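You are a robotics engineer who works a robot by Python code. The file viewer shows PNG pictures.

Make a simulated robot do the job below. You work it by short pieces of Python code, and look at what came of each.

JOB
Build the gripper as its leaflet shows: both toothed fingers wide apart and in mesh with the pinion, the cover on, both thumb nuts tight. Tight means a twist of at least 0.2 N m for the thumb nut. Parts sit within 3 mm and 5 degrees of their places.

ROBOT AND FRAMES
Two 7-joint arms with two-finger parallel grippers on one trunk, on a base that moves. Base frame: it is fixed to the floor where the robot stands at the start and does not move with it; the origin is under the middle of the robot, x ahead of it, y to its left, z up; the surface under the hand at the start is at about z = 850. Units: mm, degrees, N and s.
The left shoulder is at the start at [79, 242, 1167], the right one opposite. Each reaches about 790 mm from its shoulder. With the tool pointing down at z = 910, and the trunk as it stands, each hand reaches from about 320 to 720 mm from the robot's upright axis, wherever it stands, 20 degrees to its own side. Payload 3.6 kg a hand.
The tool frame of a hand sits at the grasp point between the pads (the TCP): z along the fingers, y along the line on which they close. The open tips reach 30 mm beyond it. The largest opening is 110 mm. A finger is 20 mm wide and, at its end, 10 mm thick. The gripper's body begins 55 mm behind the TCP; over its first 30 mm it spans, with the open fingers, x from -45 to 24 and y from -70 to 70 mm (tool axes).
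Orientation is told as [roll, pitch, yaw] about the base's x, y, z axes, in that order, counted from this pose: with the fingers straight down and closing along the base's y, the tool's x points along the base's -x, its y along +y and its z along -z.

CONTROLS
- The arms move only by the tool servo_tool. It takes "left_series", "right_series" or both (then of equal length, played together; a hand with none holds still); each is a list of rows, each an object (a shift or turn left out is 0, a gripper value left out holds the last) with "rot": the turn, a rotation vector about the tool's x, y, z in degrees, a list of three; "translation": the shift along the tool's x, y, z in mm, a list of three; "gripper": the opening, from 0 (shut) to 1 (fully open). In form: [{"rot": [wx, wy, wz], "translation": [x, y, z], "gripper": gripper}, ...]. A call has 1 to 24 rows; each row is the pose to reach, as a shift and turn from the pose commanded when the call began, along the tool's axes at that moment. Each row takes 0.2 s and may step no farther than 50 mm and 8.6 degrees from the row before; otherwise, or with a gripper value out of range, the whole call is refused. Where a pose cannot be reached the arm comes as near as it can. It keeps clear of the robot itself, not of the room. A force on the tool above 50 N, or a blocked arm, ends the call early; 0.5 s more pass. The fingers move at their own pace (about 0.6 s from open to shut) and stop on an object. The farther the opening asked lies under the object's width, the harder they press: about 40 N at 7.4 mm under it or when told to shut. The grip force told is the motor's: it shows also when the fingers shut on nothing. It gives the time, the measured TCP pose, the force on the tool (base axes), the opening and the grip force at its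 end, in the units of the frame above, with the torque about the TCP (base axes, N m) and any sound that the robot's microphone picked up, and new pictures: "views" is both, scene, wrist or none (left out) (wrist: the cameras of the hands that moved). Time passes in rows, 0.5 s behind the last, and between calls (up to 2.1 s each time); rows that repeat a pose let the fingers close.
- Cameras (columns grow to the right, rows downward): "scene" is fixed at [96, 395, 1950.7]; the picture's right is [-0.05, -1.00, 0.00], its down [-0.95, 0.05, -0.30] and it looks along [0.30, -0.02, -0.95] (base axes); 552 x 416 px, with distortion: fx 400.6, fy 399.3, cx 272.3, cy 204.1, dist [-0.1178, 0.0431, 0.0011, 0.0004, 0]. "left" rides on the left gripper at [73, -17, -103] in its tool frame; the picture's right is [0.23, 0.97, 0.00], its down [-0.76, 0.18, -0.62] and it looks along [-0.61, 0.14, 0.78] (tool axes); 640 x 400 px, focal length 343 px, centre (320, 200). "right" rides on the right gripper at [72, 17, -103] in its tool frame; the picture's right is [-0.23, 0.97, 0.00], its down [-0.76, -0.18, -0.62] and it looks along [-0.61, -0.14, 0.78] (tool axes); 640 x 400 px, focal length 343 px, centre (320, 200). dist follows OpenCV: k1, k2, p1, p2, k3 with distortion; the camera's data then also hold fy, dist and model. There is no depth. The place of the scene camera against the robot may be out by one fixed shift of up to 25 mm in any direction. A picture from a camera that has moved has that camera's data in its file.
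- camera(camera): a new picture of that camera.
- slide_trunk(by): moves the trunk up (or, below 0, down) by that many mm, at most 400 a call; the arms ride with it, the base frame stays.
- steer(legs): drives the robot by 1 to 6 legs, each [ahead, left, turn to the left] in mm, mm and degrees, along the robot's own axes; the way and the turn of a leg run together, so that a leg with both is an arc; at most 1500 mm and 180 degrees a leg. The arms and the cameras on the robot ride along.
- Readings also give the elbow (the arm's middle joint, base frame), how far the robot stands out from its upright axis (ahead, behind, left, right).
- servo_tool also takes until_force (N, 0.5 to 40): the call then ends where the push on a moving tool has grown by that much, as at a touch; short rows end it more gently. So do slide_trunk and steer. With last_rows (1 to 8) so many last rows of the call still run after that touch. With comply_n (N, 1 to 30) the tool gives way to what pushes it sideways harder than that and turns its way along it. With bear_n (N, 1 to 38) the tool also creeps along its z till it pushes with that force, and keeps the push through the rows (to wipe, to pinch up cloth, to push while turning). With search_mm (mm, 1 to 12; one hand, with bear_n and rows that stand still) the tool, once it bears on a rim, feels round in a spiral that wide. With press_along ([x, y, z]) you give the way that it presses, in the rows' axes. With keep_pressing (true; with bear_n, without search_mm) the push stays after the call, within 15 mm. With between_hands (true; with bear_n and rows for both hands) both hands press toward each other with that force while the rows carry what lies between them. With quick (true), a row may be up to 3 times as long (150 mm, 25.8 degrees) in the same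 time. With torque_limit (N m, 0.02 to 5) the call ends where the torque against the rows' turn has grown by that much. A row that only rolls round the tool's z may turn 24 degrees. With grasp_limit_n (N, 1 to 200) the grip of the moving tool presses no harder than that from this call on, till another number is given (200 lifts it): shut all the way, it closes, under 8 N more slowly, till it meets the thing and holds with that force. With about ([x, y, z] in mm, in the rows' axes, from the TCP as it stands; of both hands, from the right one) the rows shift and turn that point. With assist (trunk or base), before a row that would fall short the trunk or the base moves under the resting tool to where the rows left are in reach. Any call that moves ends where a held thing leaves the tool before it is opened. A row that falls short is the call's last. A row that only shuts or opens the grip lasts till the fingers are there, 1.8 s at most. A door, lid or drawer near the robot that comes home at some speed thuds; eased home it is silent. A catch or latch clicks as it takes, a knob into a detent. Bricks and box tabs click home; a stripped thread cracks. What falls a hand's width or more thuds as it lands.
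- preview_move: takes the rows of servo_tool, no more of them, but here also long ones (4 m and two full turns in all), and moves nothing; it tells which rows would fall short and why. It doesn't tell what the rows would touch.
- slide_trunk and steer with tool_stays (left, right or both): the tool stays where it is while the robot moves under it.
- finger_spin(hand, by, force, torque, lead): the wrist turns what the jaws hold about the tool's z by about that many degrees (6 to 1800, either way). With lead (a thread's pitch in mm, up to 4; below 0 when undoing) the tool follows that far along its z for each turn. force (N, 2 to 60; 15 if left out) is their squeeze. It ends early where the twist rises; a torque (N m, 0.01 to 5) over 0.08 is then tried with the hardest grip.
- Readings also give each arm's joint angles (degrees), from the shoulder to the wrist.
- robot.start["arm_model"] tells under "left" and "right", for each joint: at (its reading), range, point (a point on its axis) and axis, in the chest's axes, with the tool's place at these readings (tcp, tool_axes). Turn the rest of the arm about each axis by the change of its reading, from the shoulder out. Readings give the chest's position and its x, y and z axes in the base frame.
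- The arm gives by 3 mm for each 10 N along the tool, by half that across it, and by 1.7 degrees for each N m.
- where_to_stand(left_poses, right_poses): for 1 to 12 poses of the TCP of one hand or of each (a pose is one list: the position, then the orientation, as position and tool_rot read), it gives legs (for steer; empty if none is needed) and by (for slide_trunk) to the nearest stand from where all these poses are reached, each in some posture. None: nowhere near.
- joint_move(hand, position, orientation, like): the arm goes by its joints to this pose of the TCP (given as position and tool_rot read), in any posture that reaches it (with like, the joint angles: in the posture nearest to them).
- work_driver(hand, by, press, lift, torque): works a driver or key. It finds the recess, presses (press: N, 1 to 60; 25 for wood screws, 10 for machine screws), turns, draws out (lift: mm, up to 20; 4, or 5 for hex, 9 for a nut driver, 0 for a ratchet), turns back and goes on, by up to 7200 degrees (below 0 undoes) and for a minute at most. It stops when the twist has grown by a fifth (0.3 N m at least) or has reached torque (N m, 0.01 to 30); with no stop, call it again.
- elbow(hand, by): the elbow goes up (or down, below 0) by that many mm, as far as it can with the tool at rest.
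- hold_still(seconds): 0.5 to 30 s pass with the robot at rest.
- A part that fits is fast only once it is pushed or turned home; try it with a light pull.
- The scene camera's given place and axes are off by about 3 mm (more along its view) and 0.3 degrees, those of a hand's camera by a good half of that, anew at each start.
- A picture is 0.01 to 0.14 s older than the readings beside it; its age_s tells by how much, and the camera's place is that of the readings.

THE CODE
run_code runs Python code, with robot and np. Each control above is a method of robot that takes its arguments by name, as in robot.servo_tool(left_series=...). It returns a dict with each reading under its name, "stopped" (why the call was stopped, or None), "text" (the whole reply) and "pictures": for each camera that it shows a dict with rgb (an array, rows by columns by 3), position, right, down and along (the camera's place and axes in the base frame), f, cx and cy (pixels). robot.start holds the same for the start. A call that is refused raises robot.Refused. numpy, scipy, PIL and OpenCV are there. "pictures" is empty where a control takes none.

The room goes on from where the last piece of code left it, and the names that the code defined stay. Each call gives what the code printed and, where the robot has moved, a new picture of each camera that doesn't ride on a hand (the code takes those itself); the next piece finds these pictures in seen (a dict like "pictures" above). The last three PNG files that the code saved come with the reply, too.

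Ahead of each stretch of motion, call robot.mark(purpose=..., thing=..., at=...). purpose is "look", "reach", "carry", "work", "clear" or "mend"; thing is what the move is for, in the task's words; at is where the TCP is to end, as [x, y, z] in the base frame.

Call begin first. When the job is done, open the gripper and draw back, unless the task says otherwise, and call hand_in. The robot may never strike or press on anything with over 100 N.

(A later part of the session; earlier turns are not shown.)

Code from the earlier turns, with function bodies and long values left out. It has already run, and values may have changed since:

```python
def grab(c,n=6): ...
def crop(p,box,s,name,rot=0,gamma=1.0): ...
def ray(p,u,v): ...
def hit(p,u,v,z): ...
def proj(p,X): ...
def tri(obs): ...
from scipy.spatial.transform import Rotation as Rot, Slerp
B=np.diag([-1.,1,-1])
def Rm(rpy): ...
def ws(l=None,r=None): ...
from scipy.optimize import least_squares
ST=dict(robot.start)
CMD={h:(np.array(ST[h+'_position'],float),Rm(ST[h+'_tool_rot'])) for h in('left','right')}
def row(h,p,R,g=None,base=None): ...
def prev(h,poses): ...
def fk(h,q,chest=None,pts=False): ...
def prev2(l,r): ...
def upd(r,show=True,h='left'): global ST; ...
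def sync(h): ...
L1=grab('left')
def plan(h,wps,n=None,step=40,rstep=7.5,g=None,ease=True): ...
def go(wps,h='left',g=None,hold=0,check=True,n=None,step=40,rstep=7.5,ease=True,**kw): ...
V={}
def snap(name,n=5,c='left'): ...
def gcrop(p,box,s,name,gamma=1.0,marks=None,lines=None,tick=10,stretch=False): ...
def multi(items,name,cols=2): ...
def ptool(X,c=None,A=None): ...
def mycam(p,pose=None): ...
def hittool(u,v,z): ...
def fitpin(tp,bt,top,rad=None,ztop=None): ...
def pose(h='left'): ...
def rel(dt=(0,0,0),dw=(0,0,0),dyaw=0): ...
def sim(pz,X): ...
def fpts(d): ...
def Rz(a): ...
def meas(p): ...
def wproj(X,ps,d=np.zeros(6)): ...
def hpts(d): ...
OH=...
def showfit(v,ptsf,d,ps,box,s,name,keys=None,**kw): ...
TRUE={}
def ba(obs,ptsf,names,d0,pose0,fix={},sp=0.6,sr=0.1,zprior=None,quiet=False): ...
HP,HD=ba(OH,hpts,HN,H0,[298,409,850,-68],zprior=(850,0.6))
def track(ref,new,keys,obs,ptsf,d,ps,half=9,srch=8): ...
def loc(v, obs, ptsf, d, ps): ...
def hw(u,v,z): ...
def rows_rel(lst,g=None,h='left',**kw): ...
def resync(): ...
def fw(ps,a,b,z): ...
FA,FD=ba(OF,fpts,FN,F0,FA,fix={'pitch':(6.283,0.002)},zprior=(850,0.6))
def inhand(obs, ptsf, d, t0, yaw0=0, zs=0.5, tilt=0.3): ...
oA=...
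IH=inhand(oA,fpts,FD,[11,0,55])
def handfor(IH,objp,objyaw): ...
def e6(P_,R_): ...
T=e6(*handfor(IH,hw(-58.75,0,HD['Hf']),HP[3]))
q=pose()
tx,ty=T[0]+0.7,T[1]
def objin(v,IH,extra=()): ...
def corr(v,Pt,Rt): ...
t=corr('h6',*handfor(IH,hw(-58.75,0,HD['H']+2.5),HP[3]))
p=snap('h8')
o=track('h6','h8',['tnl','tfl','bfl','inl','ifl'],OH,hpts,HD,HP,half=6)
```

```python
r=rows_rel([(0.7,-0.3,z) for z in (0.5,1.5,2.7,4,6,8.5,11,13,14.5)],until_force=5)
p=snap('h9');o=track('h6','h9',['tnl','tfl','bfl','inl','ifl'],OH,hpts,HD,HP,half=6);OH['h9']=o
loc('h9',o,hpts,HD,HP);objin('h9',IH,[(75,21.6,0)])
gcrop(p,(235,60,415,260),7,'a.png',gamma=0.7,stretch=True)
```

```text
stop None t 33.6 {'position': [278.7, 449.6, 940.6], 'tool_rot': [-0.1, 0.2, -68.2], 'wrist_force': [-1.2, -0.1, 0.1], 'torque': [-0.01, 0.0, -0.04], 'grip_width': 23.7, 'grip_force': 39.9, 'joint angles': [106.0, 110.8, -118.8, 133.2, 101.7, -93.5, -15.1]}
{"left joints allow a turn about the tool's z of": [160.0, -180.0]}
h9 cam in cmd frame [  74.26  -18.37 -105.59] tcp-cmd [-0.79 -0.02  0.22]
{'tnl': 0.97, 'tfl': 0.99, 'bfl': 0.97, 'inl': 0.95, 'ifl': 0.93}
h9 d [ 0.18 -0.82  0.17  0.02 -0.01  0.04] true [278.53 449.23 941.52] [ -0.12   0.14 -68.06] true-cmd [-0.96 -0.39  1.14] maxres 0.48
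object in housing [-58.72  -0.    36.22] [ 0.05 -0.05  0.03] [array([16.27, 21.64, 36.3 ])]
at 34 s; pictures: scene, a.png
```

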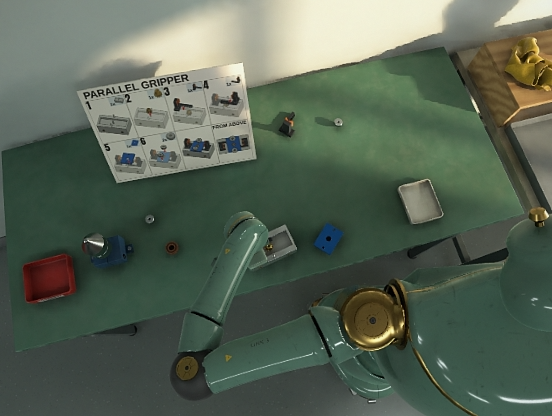

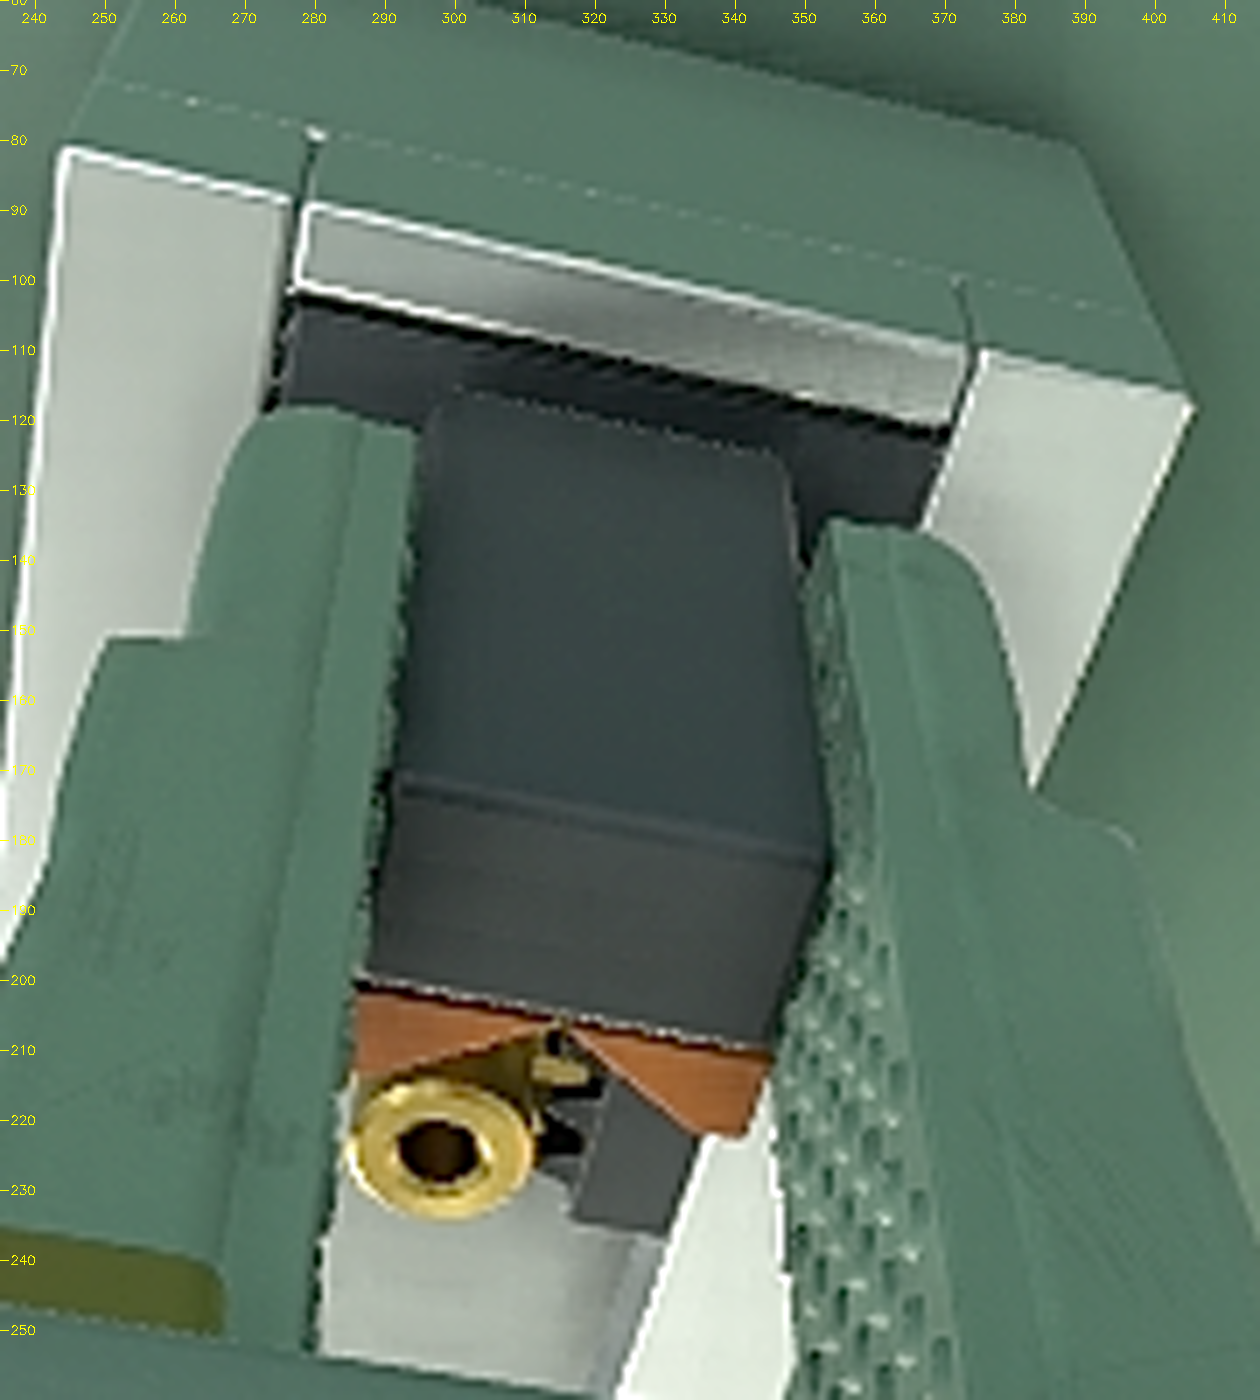

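```python
k=dict(stretch=True,gamma=0.7)
multi([(L1,(180,172,245,240),12,k),(V['a1'],(585,190,640,270),10,k)],'a.png')
for y in(112,):
    print(prev('left',[[280,449,1000,0,0,-68],[660,337,960,0,0,-30],[660,337,905,0,0,-30],[650,337,980,0,0,-30],[480,350,1000,0,0,40],[315,358,1000,0,0,112],[315,358,941,0,0,112]]))
    print(prev('left',[[280,449,1000,0,0,-68],[660,337,960,0,0,-210],[660,337,905,0,0,-210],[650,337,980,0,0,-210],[315,358,1000,0,0,-68],[315,358,941,0,0,-68]]))
```

```text
every row is in reach
every row is in reach
at 34 s; pictures: scene, a.png
```

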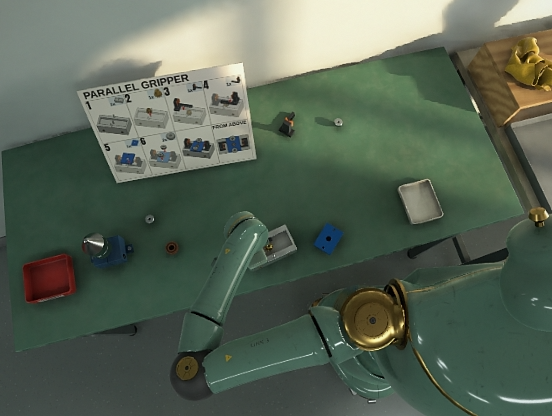

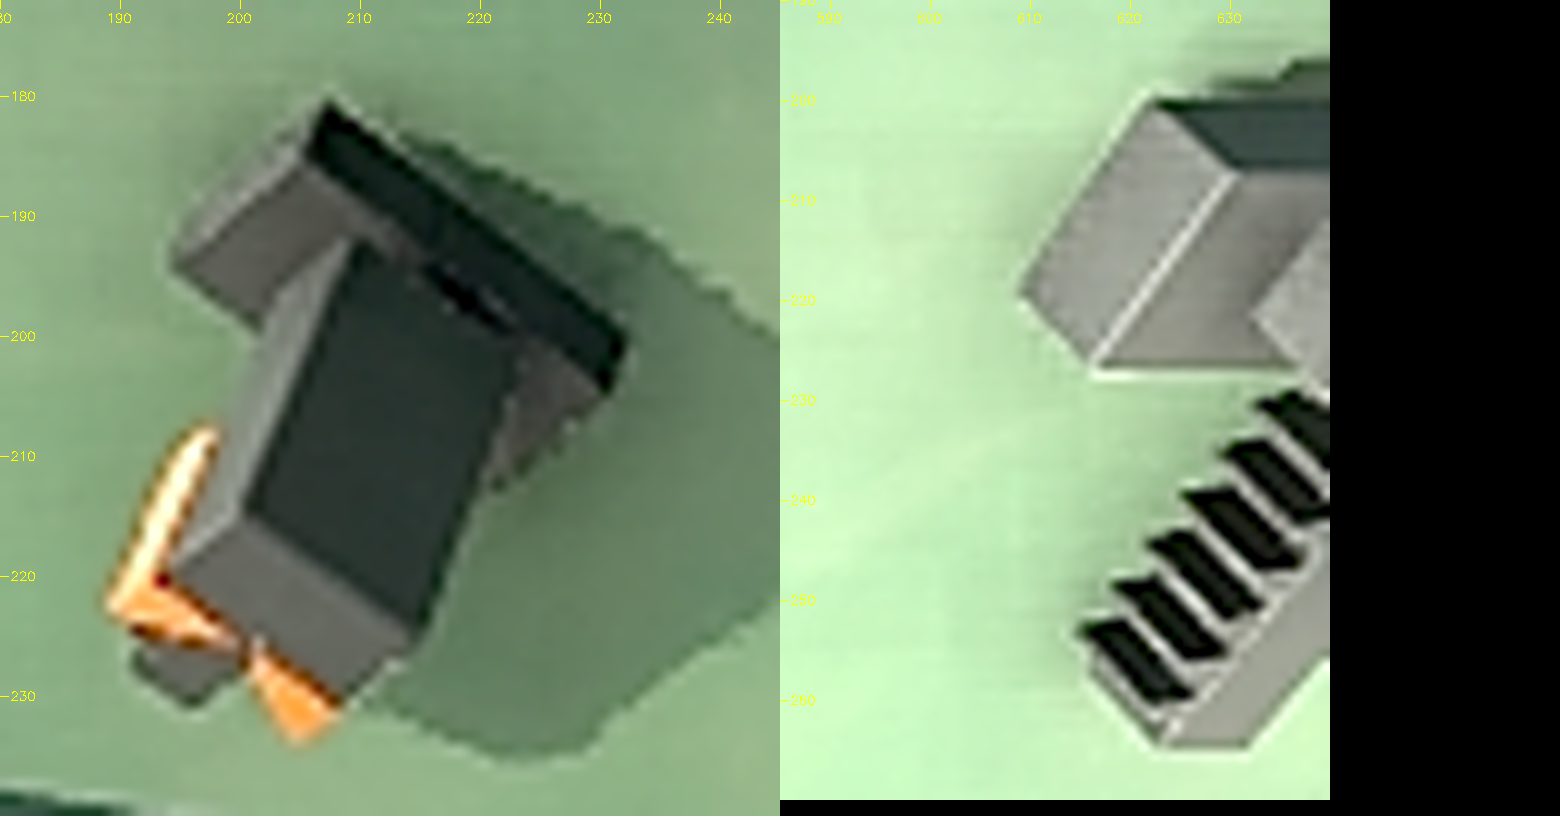

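```python
L1['cmd']=(np.array([430.7,422.7,1111.3]),Rm([0,0,0.05]));L1['tcp']=(np.array([431.0,422.7,1111.2]),Rm([0,0,0.1]));V['L1']=L1
OB={'L1':dict(b_br=(207.4,180),b_bl=(232.5,200),t_br=(205.2,185.2),t_bl=(231,205.2),t_fr=(193.8,194.3),p_br=(200.3,215),p_bl=(215.3,225.8),p_fl=(208.5,231.3),e_ot=(196,231.5)),
'a1':dict(b_br=(622,199.7),b_fr=(608.8,219.3),t_br=(630.7,207),t_fr=(616.5,227.2),e_rt=(622.8,264.8),e_ot=(632,264.8),e_rb=(615.5,256.5))}
FB,_=ba(OB,fpts,[],FD,[655,340,850,-35],zprior=(850,0.5))
print('leaflet corner',hit(mycam(L1),297,154,852))
gB=fw(FB,11,0,0)+[0.8,0,0]
robot.mark(purpose='clear',thing='toothed finger',at=[279,449,995])
r=rows_rel([(0,0,0.7),(0,0,0.3),(0,0,-8),(0,0,-28),(0,0,-52)],g=50)
p=snap('h10');gcrop(p,(235,20,415,240),6,'b.png',gamma=0.7,stretch=True)
robot.mark(purpose='reach',thing='second toothed finger',at=[gB[0],gB[1],905])
r=go([[330,435,1003,0,0,-64],[gB[0]-35,gB[1]+8,980,0,0,FB[3]-2],[gB[0],gB[1],953,0,0,FB[3]]])
p=snap('b1');showfit('b1',fpts,FD,FB,(255,50,395,205),10,'a.png',gamma=0.7,stretch=True)
```

```text
pose [652.64 339.82 850.07 -37.19] +- [0.94 0.62 0.47 0.19]
{}
L1 d [ 0.17  0.21  0.19  0.01 -0.05  0.04] true-cmd [0.35 0.38 0.11] rms 0.19 {}
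a1 d [-0.17 -0.21 -0.3  -0.03  0.06 -0.02] true-cmd [-0.86  0.61 -0.03] rms 0.22 {}
leaflet corner [573.39 427.63 852.  ]
stop None t 35.5 {'position': [279.4, 449.9, 994.5], 'tool_rot': [-0.1, 0.1, -68.1], 'wrist_force': [0.4, 0.3, -0.2], 'torque': [-0.04, 0.02, 0.02], 'grip_width': 49.8, 'grip_force': 0.1, 'joint angles': [106.5, 112.6, -107.4, 135.8, 115.0, -105.7, -10.6]}
{"left joints allow a turn about the tool's z of": [190.0, -190.0]}
h10 cam in cmd frame [  74.63  -17.27 -105.1 ] tcp-cmd [-0.31  0.24  2.12]
stop None t 38.4 {'position': [660.1, 332.2, 953.5], 'tool_rot': [-0.2, -0.3, -37.2], 'wrist_force': [-0.3, -0.4, -0.2], 'torque': [-0.03, -0.04, 0.02], 'grip_width': 49.8, 'grip_force': 0.0, 'joint angles': [92.2, 30.4, -101.5, 45.1, 125.0, -92.7, 4.7]}
{"left joints allow a turn about the tool's z of": [180.0, -180.0]}
b1 cam in cmd frame [  74.82  -18.19 -102.5 ] tcp-cmd [-2.1  -0.97  0.5 ]
{'b_br': [288.9, 61.2], 'b_bl': [360.7, 78.0], 'b_fr': [282.6, 99.1], 't_br': [287.5, 67.5], 't_bl': [362.5, 84.8], 't_fr': [281.0, 106.5], 't_fl': [351.1, 121.6], 'e_ot': [330.6, 187.7], 'e_ob': [330.3, 178.5], 'e_rt': [318.5, 185.4], 'e_rb': [318.5, 176.3], 'p_br': [300.2, 111.7], 'p_bl': [349.9, 122.3], 'p_fr': [295.0, 136.9], 'p_fl': [342.4, 146.6], 'o_r': [292.6, 148.2], 'o_l': [338.9, 157.4], 'o_rb': [295.4, 126.3], 'o_lb': [337.1, 135.0], 'q_fr': [299.6, 98.7], 'q_fl': [338.5, 107.2], 'tt0': [327.1, 128.5], 'tb0': [326.8, 120.5], 'tt1': [324.8, 137.4], 'tb1': [324.6, 129.1], 'tt2': [322.5, 145.9], 'tb2': [322.4, 137.5], 'tt3': [320.3, 154.1], 'tb3': [320.3, 145.6], 'tt4': [318.2, 162.1], 'tb4': [318.3, 153.4], 'tt5': [316.1, 169.8], 'tb5': [316.3, 160.9], 'tt6': [314.1, 177.3], 'tb6': [314.4, 168.3]}
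at 38 s; pictures: scene, b.png, a.png
```

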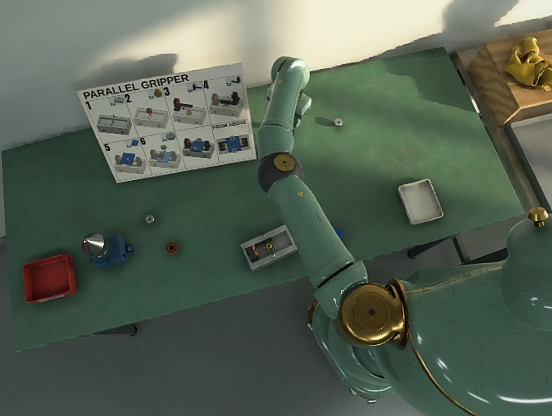

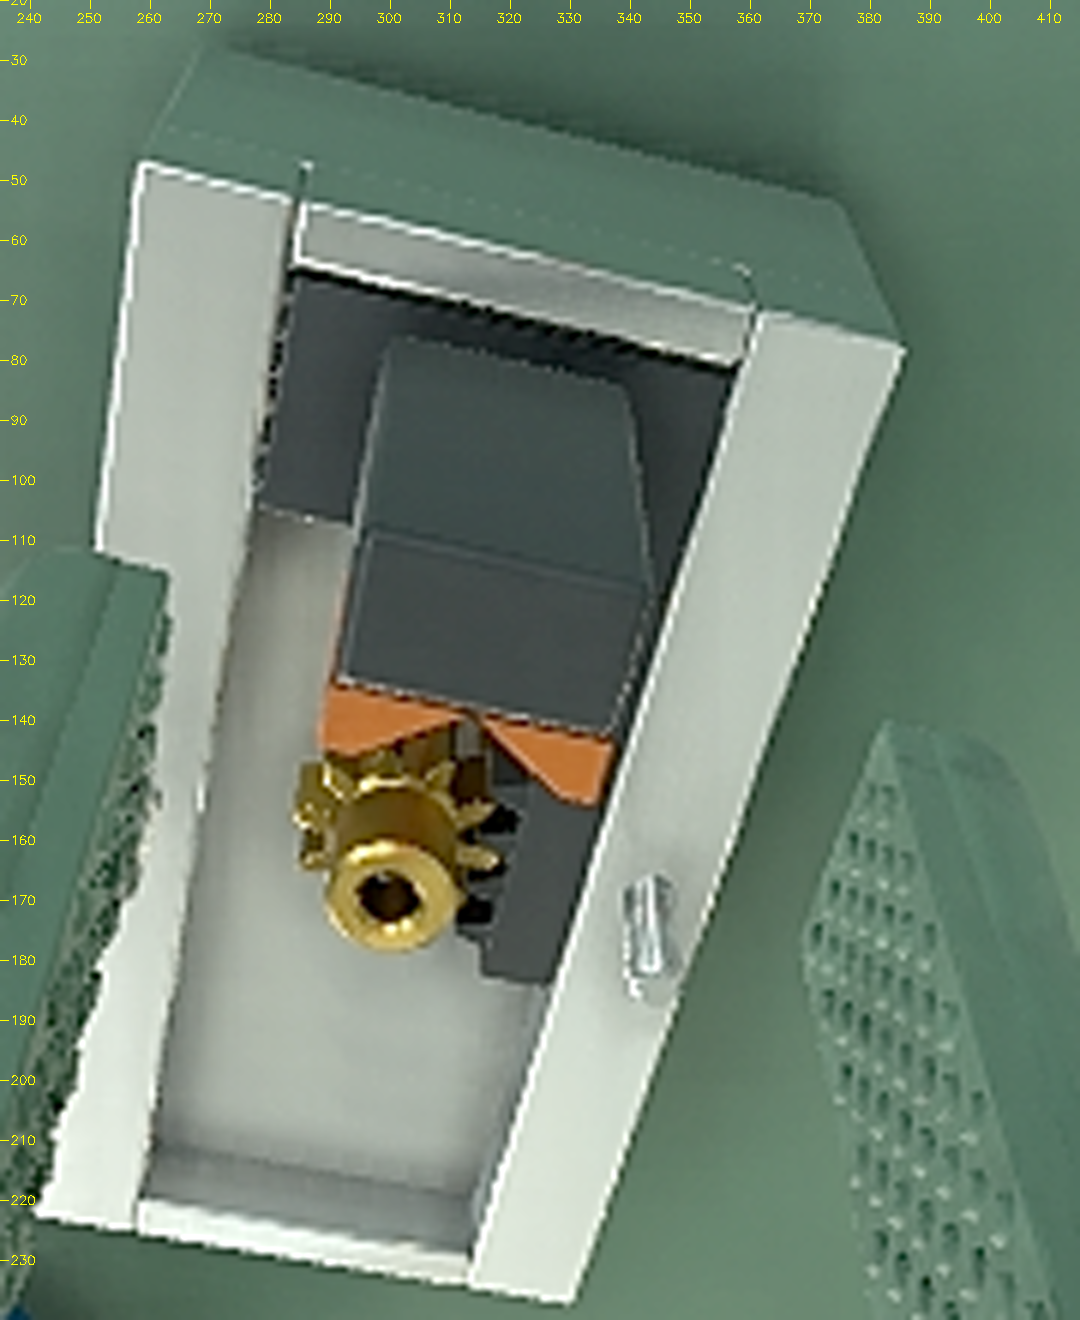

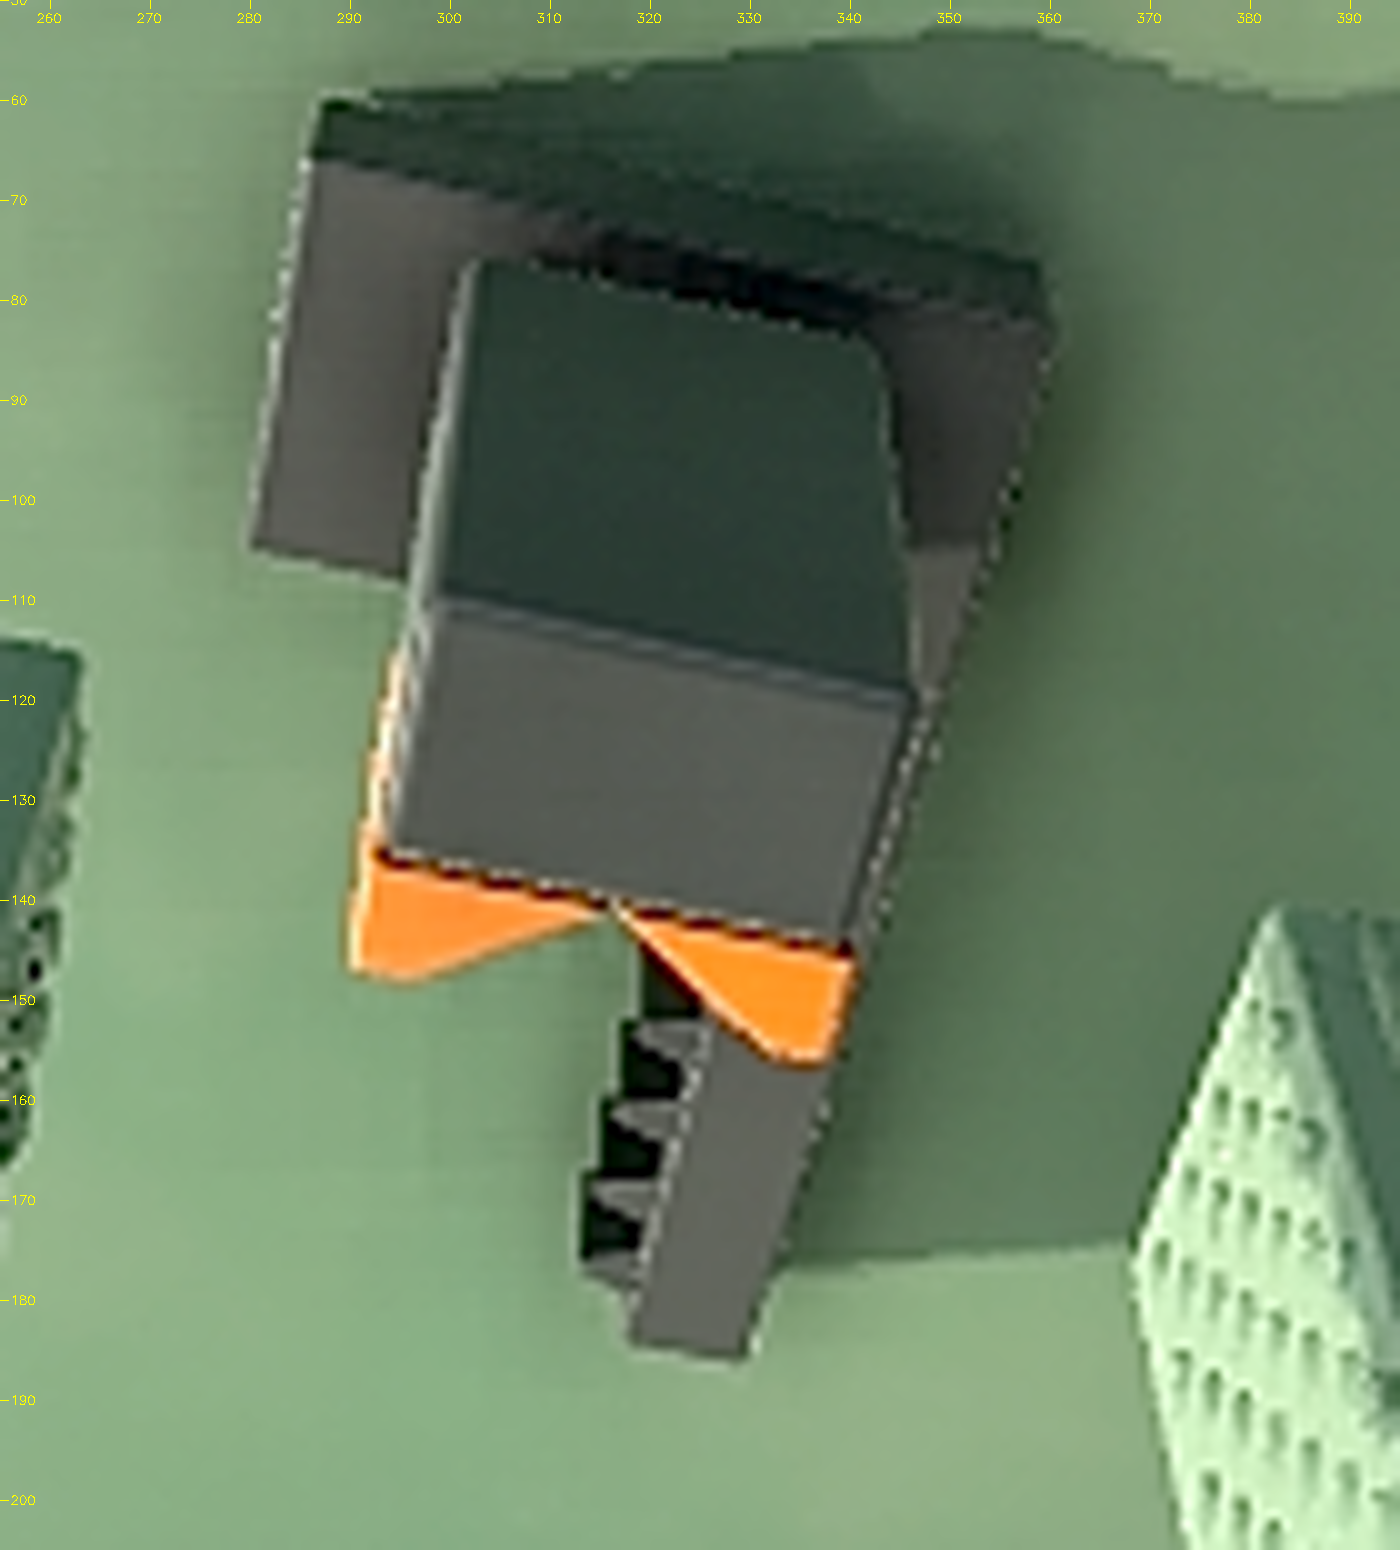

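```python
OB['b1']=dict(b_br=(287.2,59.3),b_bl=(359,76.3),t_br=(285.8,65.8),t_bl=(361,83.2),t_fr=(279.7,105),e_ot=(330,186.7),e_rt=(317.5,184.5),p_br=(298,109.6),p_bl=(347.6,120.3),p_fr=(292.7,135.5),p_fl=(340.5,145.2),o_r=(289.8,147.3),o_l=(337.2,156.9),tt3=(318.6,153),tt4=(316.4,161.2),tt5=(314.5,169),tt6=(312.8,176.4))
FB,_=ba(OB,fpts,[],FD,FB,zprior=(850,0.5))
P_,R_=TRUE['b1'];print(R_.T@(fw(FB,11,0,55)-P_),e6(P_,R_))
t=corr('b1',fw(FB,10.5,0,55),Rm([0,0,FB[3]]));print(t)
r=go([t],step=25)
p=snap('b2');o=track('b1','b2',['b_br','t_br','t_bl','t_fr','o_r','o_l','e_ot','e_rt'],OB,fpts,FD,FB,half=6)
P_,R_=loc('b2',o,fpts,FD,FB);d=R_.T@(fw(FB,11,0,55)-P_);print(d)
if abs(d[1])<1.2:
    r=rows_rel([(0,0,0)],g=0,grasp_limit_n=40)
    p=snap('b3')
gcrop(p,(250,85,400,255),8,'b.png',gamma=0.7,stretch=True)
```

```text
pose [651.62 339.55 850.4  -37.14] +- [0.55 0.44 0.4  0.12]
{}
L1 d [-0.06  0.01  0.07 -0.01 -0.01  0.01] true-cmd [ 0.12  0.19 -0.01] rms 0.2 {}
a1 d [-0.3  -0.25 -0.43 -0.04  0.07 -0.01] true-cmd [-0.99  0.56 -0.16] rms 0.23 {}
b1 d [ 0.37  0.24 -0.2  -0.04 -0.01 -0.01] true-cmd [-1.43 -0.23 -0.22] rms 0.31 {}
[ 0.51 -0.12 47.38] [660.77 332.94 952.78  -0.15  -0.27 -37.2 ]
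[661.42 333.45 905.62   0.15   0.27 -37.12]
stop None t 39.5 {'position': [659.4, 333.8, 905.9], 'tool_rot': [0.1, 0.1, -37.3], 'wrist_force': [-0.5, 0.2, -0.4], 'torque': [0.0, 0.02, 0.01], 'grip_width': 49.8, 'grip_force': 0.0, 'joint angles': [86.7, 27.3, -100.4, 38.9, 121.6, -87.9, 0.1]}
{"left joints allow a turn about the tool's z of": [170.0, -180.0]}
b2 cam in cmd frame [  73.29  -18.4  -101.48] tcp-cmd [-2.02  0.35  0.28]
{'b_br': 0.99, 't_br': 0.99, 't_bl': 0.98, 't_fr': 0.99, 'o_r': 0.96, 'o_l': 0.76, 'e_ot': 0.99, 'e_rt': 0.99}
b2 d [ 0.47  0.93 -0.17 -0.09 -0.03 -0.09] true [660.51 334.04 904.9 ] [  0.06   0.06 -37.34] true-cmd [-0.91  0.59 -0.72] maxres 0.9
[-0.58 -0.97 -0.5 ]
stop None t 40.3 {'position': [659.3, 334.3, 906.1], 'tool_rot': [0.1, 0.2, -37.2], 'wrist_force': [0.5, -0.2, -0.4], 'mean force': [-0.24, 0.18, 0.15], 'torque': [0.01, -0.01, 0.0], 'grip_width': 23.5, 'grip_force': 39.8, 'joint angles': [87.4, 27.1, -103.1, 38.6, 123.5, -86.9, -0.5]}
{"left joints allow a turn about the tool's z of": [170.0, -180.0]}
b3 cam in cmd frame [  73.54  -18.08 -101.88] tcp-cmd [-2.12  0.85  0.48]
at 40 s; pictures: scene, b.png
```

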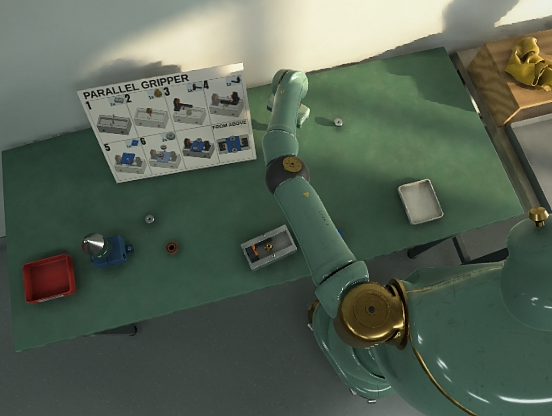

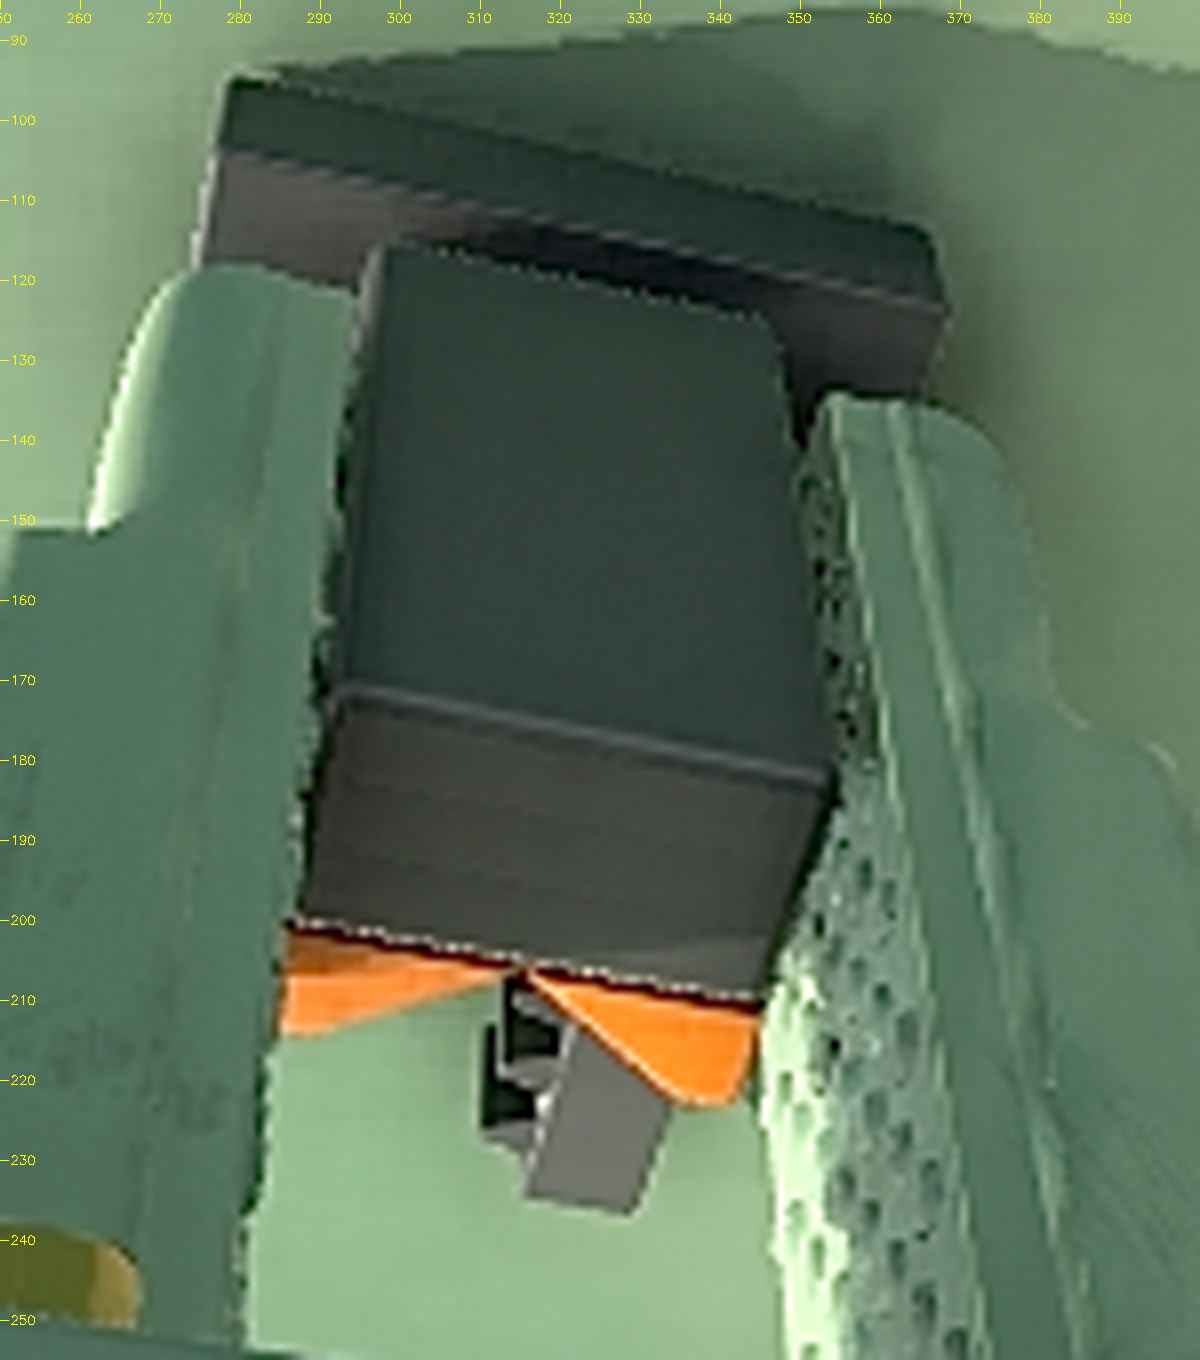

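```python
oB=dict(b_br=(278.8,93.8),b_bl=(366.5,113.6),t_br=(276.8,103.7),t_bl=(368.7,123.7),e_ot=(329.3,237.4),e_rt=(314.8,235),tt6=(310,226.6),tt5=(312.1,218.6),o_l=(341.4,223.7),p_bl=(355,183),p_br=(291,170.5))
IH=inhand(oB,fpts,FD,[11,0,54.9])
OH['h10']=dict(tnl=(258.7,46.7),tfl=(386.3,77.3),bfl=(374.8,53.3),inl=(283.5,64.2),ifl=(358,81.7),tfr=(330.8,237.7),ifr=(314,228.8),inr=(258.7,220))
P_,R_=loc('h10',OH['h10'],hpts,HD,HP)
def hh(v,u_,v_,z): return Rz(HP[3]).T@(hit(mycam(V[v],TRUE[v]),u_,v_,HP[2]+z)-HP[:3])
print('finger A front',hh('h10',278,104.7,46.8),'teeth',hh('h10',318.4,163.3,46.8),hh('h10',284,156.3,46.8),hh('h10',317.2,153.7,46.8),hh('h10',285.2,163.7,46.8))
T=e6(*handfor(IH,hw(58.75,0,HD['Hf']),HP[3]+180));print(T)
robot.mark(purpose='carry',thing='second toothed finger',at=T[:3].tolist())
q=pose();tx,ty=T[0]+1,T[1]
wp=[[q[0]-3,q[1],935,0,0,-33],[600,335,985,0,0,-8],[350,350,995,0,0,100],[tx,ty,987,0,0,T[5]]]
print(len(plan('left',wp,step=45,rstep=8.2)[0]))
r=go(wp,step=45,rstep=8.2)
p=snap('h11');showfit('h11',hpts,HD,HP,(225,20,425,260),6.5,'a.png',gamma=0.8,stretch=True)
```

```text
in hand [ 9.78 -0.14 54.89  0.12 -0.34  0.37] maxres 1.05
h10 d [ 0.35 -0.51  0.04  0.04 -0.02 -0.01] true [279.52 449.95 994.  ] [ -0.09   0.06 -68.08] true-cmd [-0.19  0.28  1.62] maxres 0.82
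finger A front [-35.32 -21.41  46.8 ] teeth [ 0.06 11.76 46.8 ] [ -0.18 -12.04  46.8 ] [-7.14  9.31 46.8 ] [  5.44 -10.31  46.8 ]
[314.83 358.65 940.59   0.12   0.34 112.28]
20
Traceback (most recent call last):
  File "code37", line 13, in <module>
    r=go(wp,step=45,rstep=8.2)
  File "code8", line 28, in go
    assert 'every row' in t,t
           ^^^^^^^^^^^^^^^^
AssertionError: left hand would fall short: row 18, 19, 20 (row 18: joint 7 at its end (1 is at the shoulder); short by 16.0 mm and 6.0 degrees; another posture of the arm reaches the last pose; with assist the robot looks for a place from which the rows are in reach)
at 40 s; pictures: scene
```

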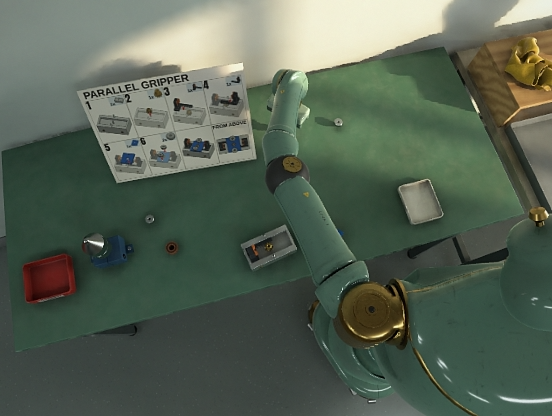

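```python
def ik(P_,R_,q0,q1=None,h='left'):
    def res(q):
        p,R=fk(h,q);e=list(p-P_)+list(3*Rot.from_matrix(R@R_.T).as_rotvec(degrees=True))
        e+=[(q[0]-q1)] if q1 is not None else []
        return np.r_[e,1e-3*(q-np.array(q0))]
    s=least_squares(res,np.array(q0,float));return s.x,np.abs(s.fun[:6]).max()
for z in(987,941):
    q0=[110,90,-120,140,105,-95,180]
    for q1 in(90,105,120,135,150,165):
        q0,e=ik(np.array([tx,ty,z]),Rm([0,0,112.3]),q0,q1);print(z,q0.round(0),round(e,2),fk('left',q0,pts=True)[2][3].round(0))
def pv(wp,**k):
    rows=plan('left',wp,**k)[0]
    if len(rows)>24: return 'rows %d'%len(rows)
    return str(len(rows))+' '+robot.preview_move(left_series=rows)['text'][:170]
print(prev('left',[[650,337,980,0,0,-30],[480,350,1000,0,0,40],[315,358,1000,0,0,112],[315,358,941,0,0,112]]))
print(prev('left',[[650,337,980,0,0,-60],[480,350,1000,0,0,-150],[315,358,1000,0,0,-248],[315,358,941,0,0,-248]]))
print(pv([[q[0]-3,q[1],935,0,0,-33],[600,335,985,0,0,0],[400,350,995,0,0,100],[tx,ty,987,0,0,T[5]]],step=45,rstep=8.2))
print(pv([[q[0]-3,q[1],935,0,0,-33],[600,335,985,0,0,-15],[345,355,995,0,0,50],[tx,ty,987,0,0,T[5]]],step=45,rstep=7))
print(ST['left_elbow'])
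```

```text
987 [ 90.  93. -97. 141. 110. -98. 191.] 0.0 [ 108.  555. 1224.]
987 [ 105.   93. -111.  141.  110.  -99.  192.] 0.0 [ 107.  555. 1220.]
987 [ 120.   94. -126.  141.  111. -101.  192.] 0.0 [ 106.  555. 1214.]
987 [ 135.   95. -140.  141.  111. -103.  193.] 0.0 [ 104.  554. 1207.]
987 [ 150.   97. -154.  141.  112. -107.  194.] 0.0 [ 102.  553. 1193.]
987 [ 165.  104. -165.  141.  116. -118.  198.] 0.0 [  96.  546. 1153.]
941 [  90.   90. -107.  139.   98.  -89.  189.] 0.0 [ 120.  554. 1217.]
941 [ 105.   90. -122.  139.   98.  -89.  189.] 0.0 [ 120.  554. 1216.]
941 [ 120.   91. -137.  139.   98.  -89.  189.] 0.0 [ 120.  554. 1215.]
941 [ 135.   91. -152.  139.   98.  -89.  189.] 0.0 [ 119.  554. 1214.]
941 [ 150.   92. -167.  139.   98.  -91.  189.] 0.0 [ 117.  554. 1209.]
941 [ 165.   84. -185.  139.   96.  -81.  188.] 0.0 [ 133.  552. 1245.]
left hand would fall short: row 3, 4 (row 3: joint 7 at its end (1 is at the shoulder); short by 41.0 mm and 18.0 degrees; another posture of the arm reaches the last pose; with assist the robot looks for a place from which the rows are in reach)
left hand would fall short: row 4 (row 4: joint 2, 7 at its end (1 is at the shoulder); short by 37.0 mm and 0.0 degrees; another posture of the arm reaches the last pose; with assist the robot looks for a place from which the rows are in reach)
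20 left hand would fall short: row 18, 19, 20 (row 18: joint 3, 7 at its end (1 is at the shoulder); short by 10.0 mm and 3.0 degrees; another posture of the arm reaches the
23 every row is in reach
[380.4, 357.9, 1178.8]
at 40 s; pictures: scene
```

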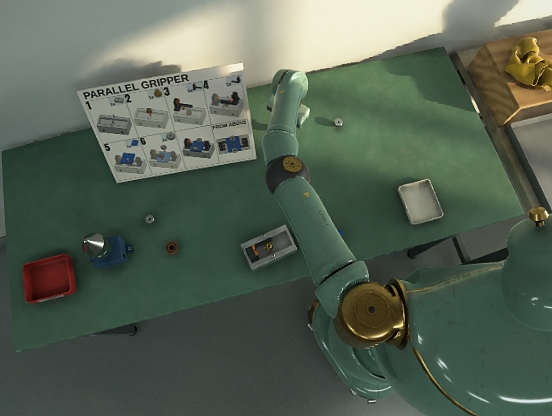

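```python
def ike(P_,R_,q0,ez,h='left'):
    def res(q):
        p,R,PP=fk(h,q,pts=True);return np.r_[p-P_,3*Rot.from_matrix(R@R_.T).as_rotvec(degrees=True),(PP[3][2]-ez)*0.3,1e-3*(q-np.array(q0))]
    s=least_squares(res,np.array(q0,float));return s.x,np.abs(s.fun[:6]).max()
for z in(987,941):
    for start,ezs in(([110,80,-120,140,100,-80,180],(1260,1300,1340,1380,1420)),([110,105,-120,140,105,-105,195],(1180,1140,1100,1060))):
        q0=start
        for ez in ezs:
            q0,e=ike(np.array([tx,ty,z]),Rm([0,0,112.3]),q0,ez);print(z,q0.round(0),round(e,2),fk('left',q0,pts=True)[2][3].round(0))
print(prev('left',[[q[0]-3,q[1],935,0,0,-33],[600,335,985,0,0,-15],[345,355,995,0,0,50],[tx,ty,987,0,0,T[5]],[tx,ty,956,0,0,T[5]],[tx,ty,940,0,0,T[5]],[tx,ty,995,0,0,T[5]]]))
```

```text
987 [ 375.   97. -385.  141.  108.  -88.  189.] 0.0 [ 118.  553. 1260.]
987 [ 361.  105. -375.  141.  105.  -77.  186.] 0.0 [ 131.  545. 1300.]
987 [ 354.  114. -373.  141.  103.  -66.  183.] 0.0 [ 149.  530. 1340.]
987 [ 350.  124. -373.  141.  101.  -53.  180.] 0.0 [ 171.  505. 1380.]
987 [ 345.  135. -375.  141.  100.  -38.  176.] 0.0 [ 201.  466. 1420.]
987 [ 157.   99. -159.  141.  114. -110.  195.] 0.0 [ 100.  551. 1180.]
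987 [ 167.  107. -166.  141.  118. -123.  200.] 0.0 [  95.  542. 1140.]
987 [ 173.  115. -167.  141.  124. -137.  207.] 0.0 [  94.  528. 1100.]
987 [ 177.  123. -167.  141.  137. -157.  220.] 0.0 [  96.  506. 1060.]
941 [ 163.   81. -185.  139.   95.  -77.  188.] 0.0 [ 141.  550. 1260.]
941 [ 159.   72. -186.  139.   92.  -65.  187.] 0.0 [ 165.  539. 1300.]
941 [ 156.   61. -188.  139.   89.  -52.  187.] 0.0 [ 194.  518. 1340.]
941 [ 153.   49. -191.  139.   84.  -37.  188.] 0.0 [ 232.  480. 1380.]
941 [ 144.   23. -199.  139.   33.   -7.  233.] 0.0 [ 306.  373. 1420.]
941 [ 161.   98. -175.  139.  100.  -99.  191.] 0.0 [ 105.  551. 1180.]
941 [ 165.  106. -175.  139.  103. -110.  193.] 0.0 [  92.  542. 1140.]
941 [ 168.  114. -173.  139.  107. -122.  196.] 0.0 [  83.  527. 1100.]
941 [ 170.  123. -171.  139.  112. -136.  200.] 0.0 [  77.  505. 1060.]
left hand would fall short: row 5, 6, 7 (row 5: joint 2, 7 at its end (1 is at the shoulder); short by 20.0 mm and 0.0 degrees; another posture of the arm reaches the last pose; with assist the robot looks for a place from which the rows are in reach)
at 40 s; pictures: scene
```

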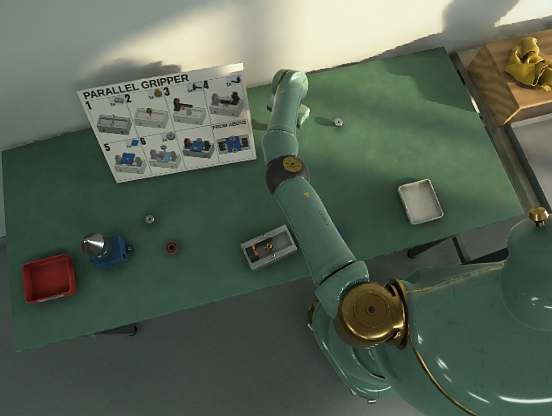

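```python
def prevu(poses):
    rows=[];y0=pose()[5]
    for p_ in poses:
        r_=row('left',p_[:3],Rm(p_[3:]));r_['rot']=[0,0,-(p_[5]-y0)];rows.append(r_)
    return robot.preview_move(left_series=rows)['text']
Y=T[5]-360
for dy in(0,-3,-6,-10):
    print(dy,prevu([[650,337,980,0,0,-60],[480,350,995,0,0,-150],[tx,ty,987,0,0,Y+dy],[tx,ty,956,0,0,Y+dy],[tx,ty,938,0,0,Y+dy],[tx,ty,995,0,0,Y+dy]]))
for z in(987,941):
    q0=[60,85,-70,140,105,-105,-165]
    for ez in(1200,1180,1140,1100,1060):
        q0,e=ike(np.array([tx,ty,z]),Rm([0,0,112.3]),q0,ez);print(z,q0.round(0),round(e,2),fk('left',q0,pts=True)[2][3].round(0))
```

```text
0 every row is in reach
-3 every row is in reach
-6 every row is in reach
-10 every row is in reach
987 [ 144.   96. -148.  141.  112. -105. -167.] 0.0 [ 103.  554. 1200.]
987 [ 157.   99. -159.  141.  114. -110. -165.] 0.0 [ 100.  551. 1180.]
987 [ 167.  107. -166.  141.  118. -123. -160.] 0.0 [  95.  542. 1140.]
987 [ 173.  115. -167.  141.  124. -137. -153.] 0.0 [  94.  528. 1100.]
987 [ 177.  123. -167.  141.  137. -157. -140.] 0.0 [  96.  506. 1060.]
941 [ -23.   86.    7.  139.   99.  -93. -170.] 0.0 [ 113.  553. 1200.]
941 [ -19.   82.    5.  139.  100.  -99. -169.] 0.0 [ 105.  551. 1180.]
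941 [ -15.   74.    5.  139.  103. -110. -167.] 0.0 [  92.  542. 1140.]
941 [ -12.   66.    7.  139.  107. -122. -164.] 0.0 [  83.  527. 1100.]
941 [ -10.   57.    9.  139.  112. -136. -160.] 0.0 [  77.  505. 1060.]
at 40 s; pictures: scene
```

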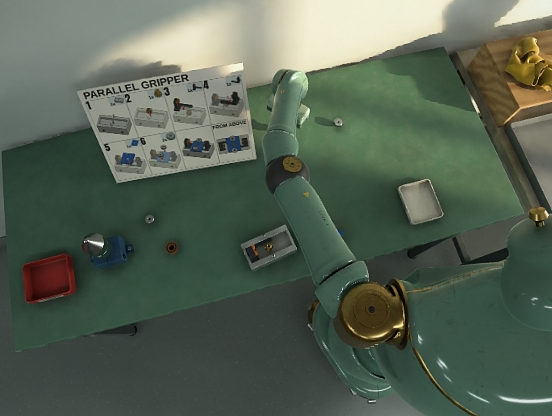

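```python
q=pose()
r=go([[q[0]-3,q[1],940,0,0,-43],[615,333,985,0,0,-75],[490,335,992,0,0,-140]],rstep=8.2)
p=snap('c0',3)
r=go([[345,352,992,0,0,-228],[tx,ty,984,T[3],T[4],Y]],rstep=8.2)
print(r['left_elbow'])
p=snap('h11');showfit('h11',hpts,HD,HP,(225,20,425,260),6.5,'a.png',gamma=0.8,stretch=True)
gcrop(V['c0'],(0,0,640,400),2,'b.png',tick=50)
```

```text
stop None t 43.5 {'position': [488.1, 335.2, 992.4], 'tool_rot': [0.0, 0.1, -139.6], 'wrist_force': [-0.1, 0.8, -0.2], 'torque': [0.04, -0.01, 0.01], 'grip_width': 23.5, 'grip_force': 39.5, 'joint angles': [94.1, 63.8, -95.4, 106.6, 117.5, -99.9, -65.7]}
{"left joints allow a turn about the tool's z of": [110.0, -250.0]}
c0 cam in cmd frame [  71.3   -18.23 -102.5 ] tcp-cmd [-1.9  0.2  0.4]
stop None t 46.9 {'position': [313.0, 359.1, 984.1], 'tool_rot': [0.0, 0.4, 112.2], 'wrist_force': [0.2, 0.2, -0.5], 'torque': [-0.03, 0.0, 0.01], 'grip_width': 23.5, 'grip_force': 40.2, 'joint angles': [81.8, 93.6, -89.2, 141.7, 109.1, -96.4, -169.6]}
{"left joints allow a turn about the tool's z of": [0.0, -340.0]}
[105.6, 556.0, 1225.8]
h11 cam in cmd frame [  70.71  -14.59 -104.21] tcp-cmd [-2.83  0.45  0.1 ]
{'bnr': [377.3, 56.9], 'tnr': [389.1, 81.9], 'inr': [360.8, 86.0], 'fnr': [358.8, 78.7], 'bfr': [266.9, 29.3], 'tfr': [256.2, 49.9], 'ifr': [282.0, 67.4], 'ffr': [283.7, 60.8], 'bnl': [328.7, 207.0], 'tnl': [330.2, 245.5], 'inl': [313.7, 237.4], 'fnl': [313.9, 226.8], 'bfl': [246.1, 192.2], 'tfl': [235.7, 230.1], 'ifl': [255.9, 227.8], 'ffl': [258.1, 217.4], 'pt': [300.4, 170.7], 'pb': [301.3, 157.8], 'snt': [346.1, 192.9], 'snb': [344.3, 175.8], 'sft': [250.8, 175.1], 'sfb': [255.3, 158.5]}
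at 47 s; pictures: scene, a.png, b.png
```

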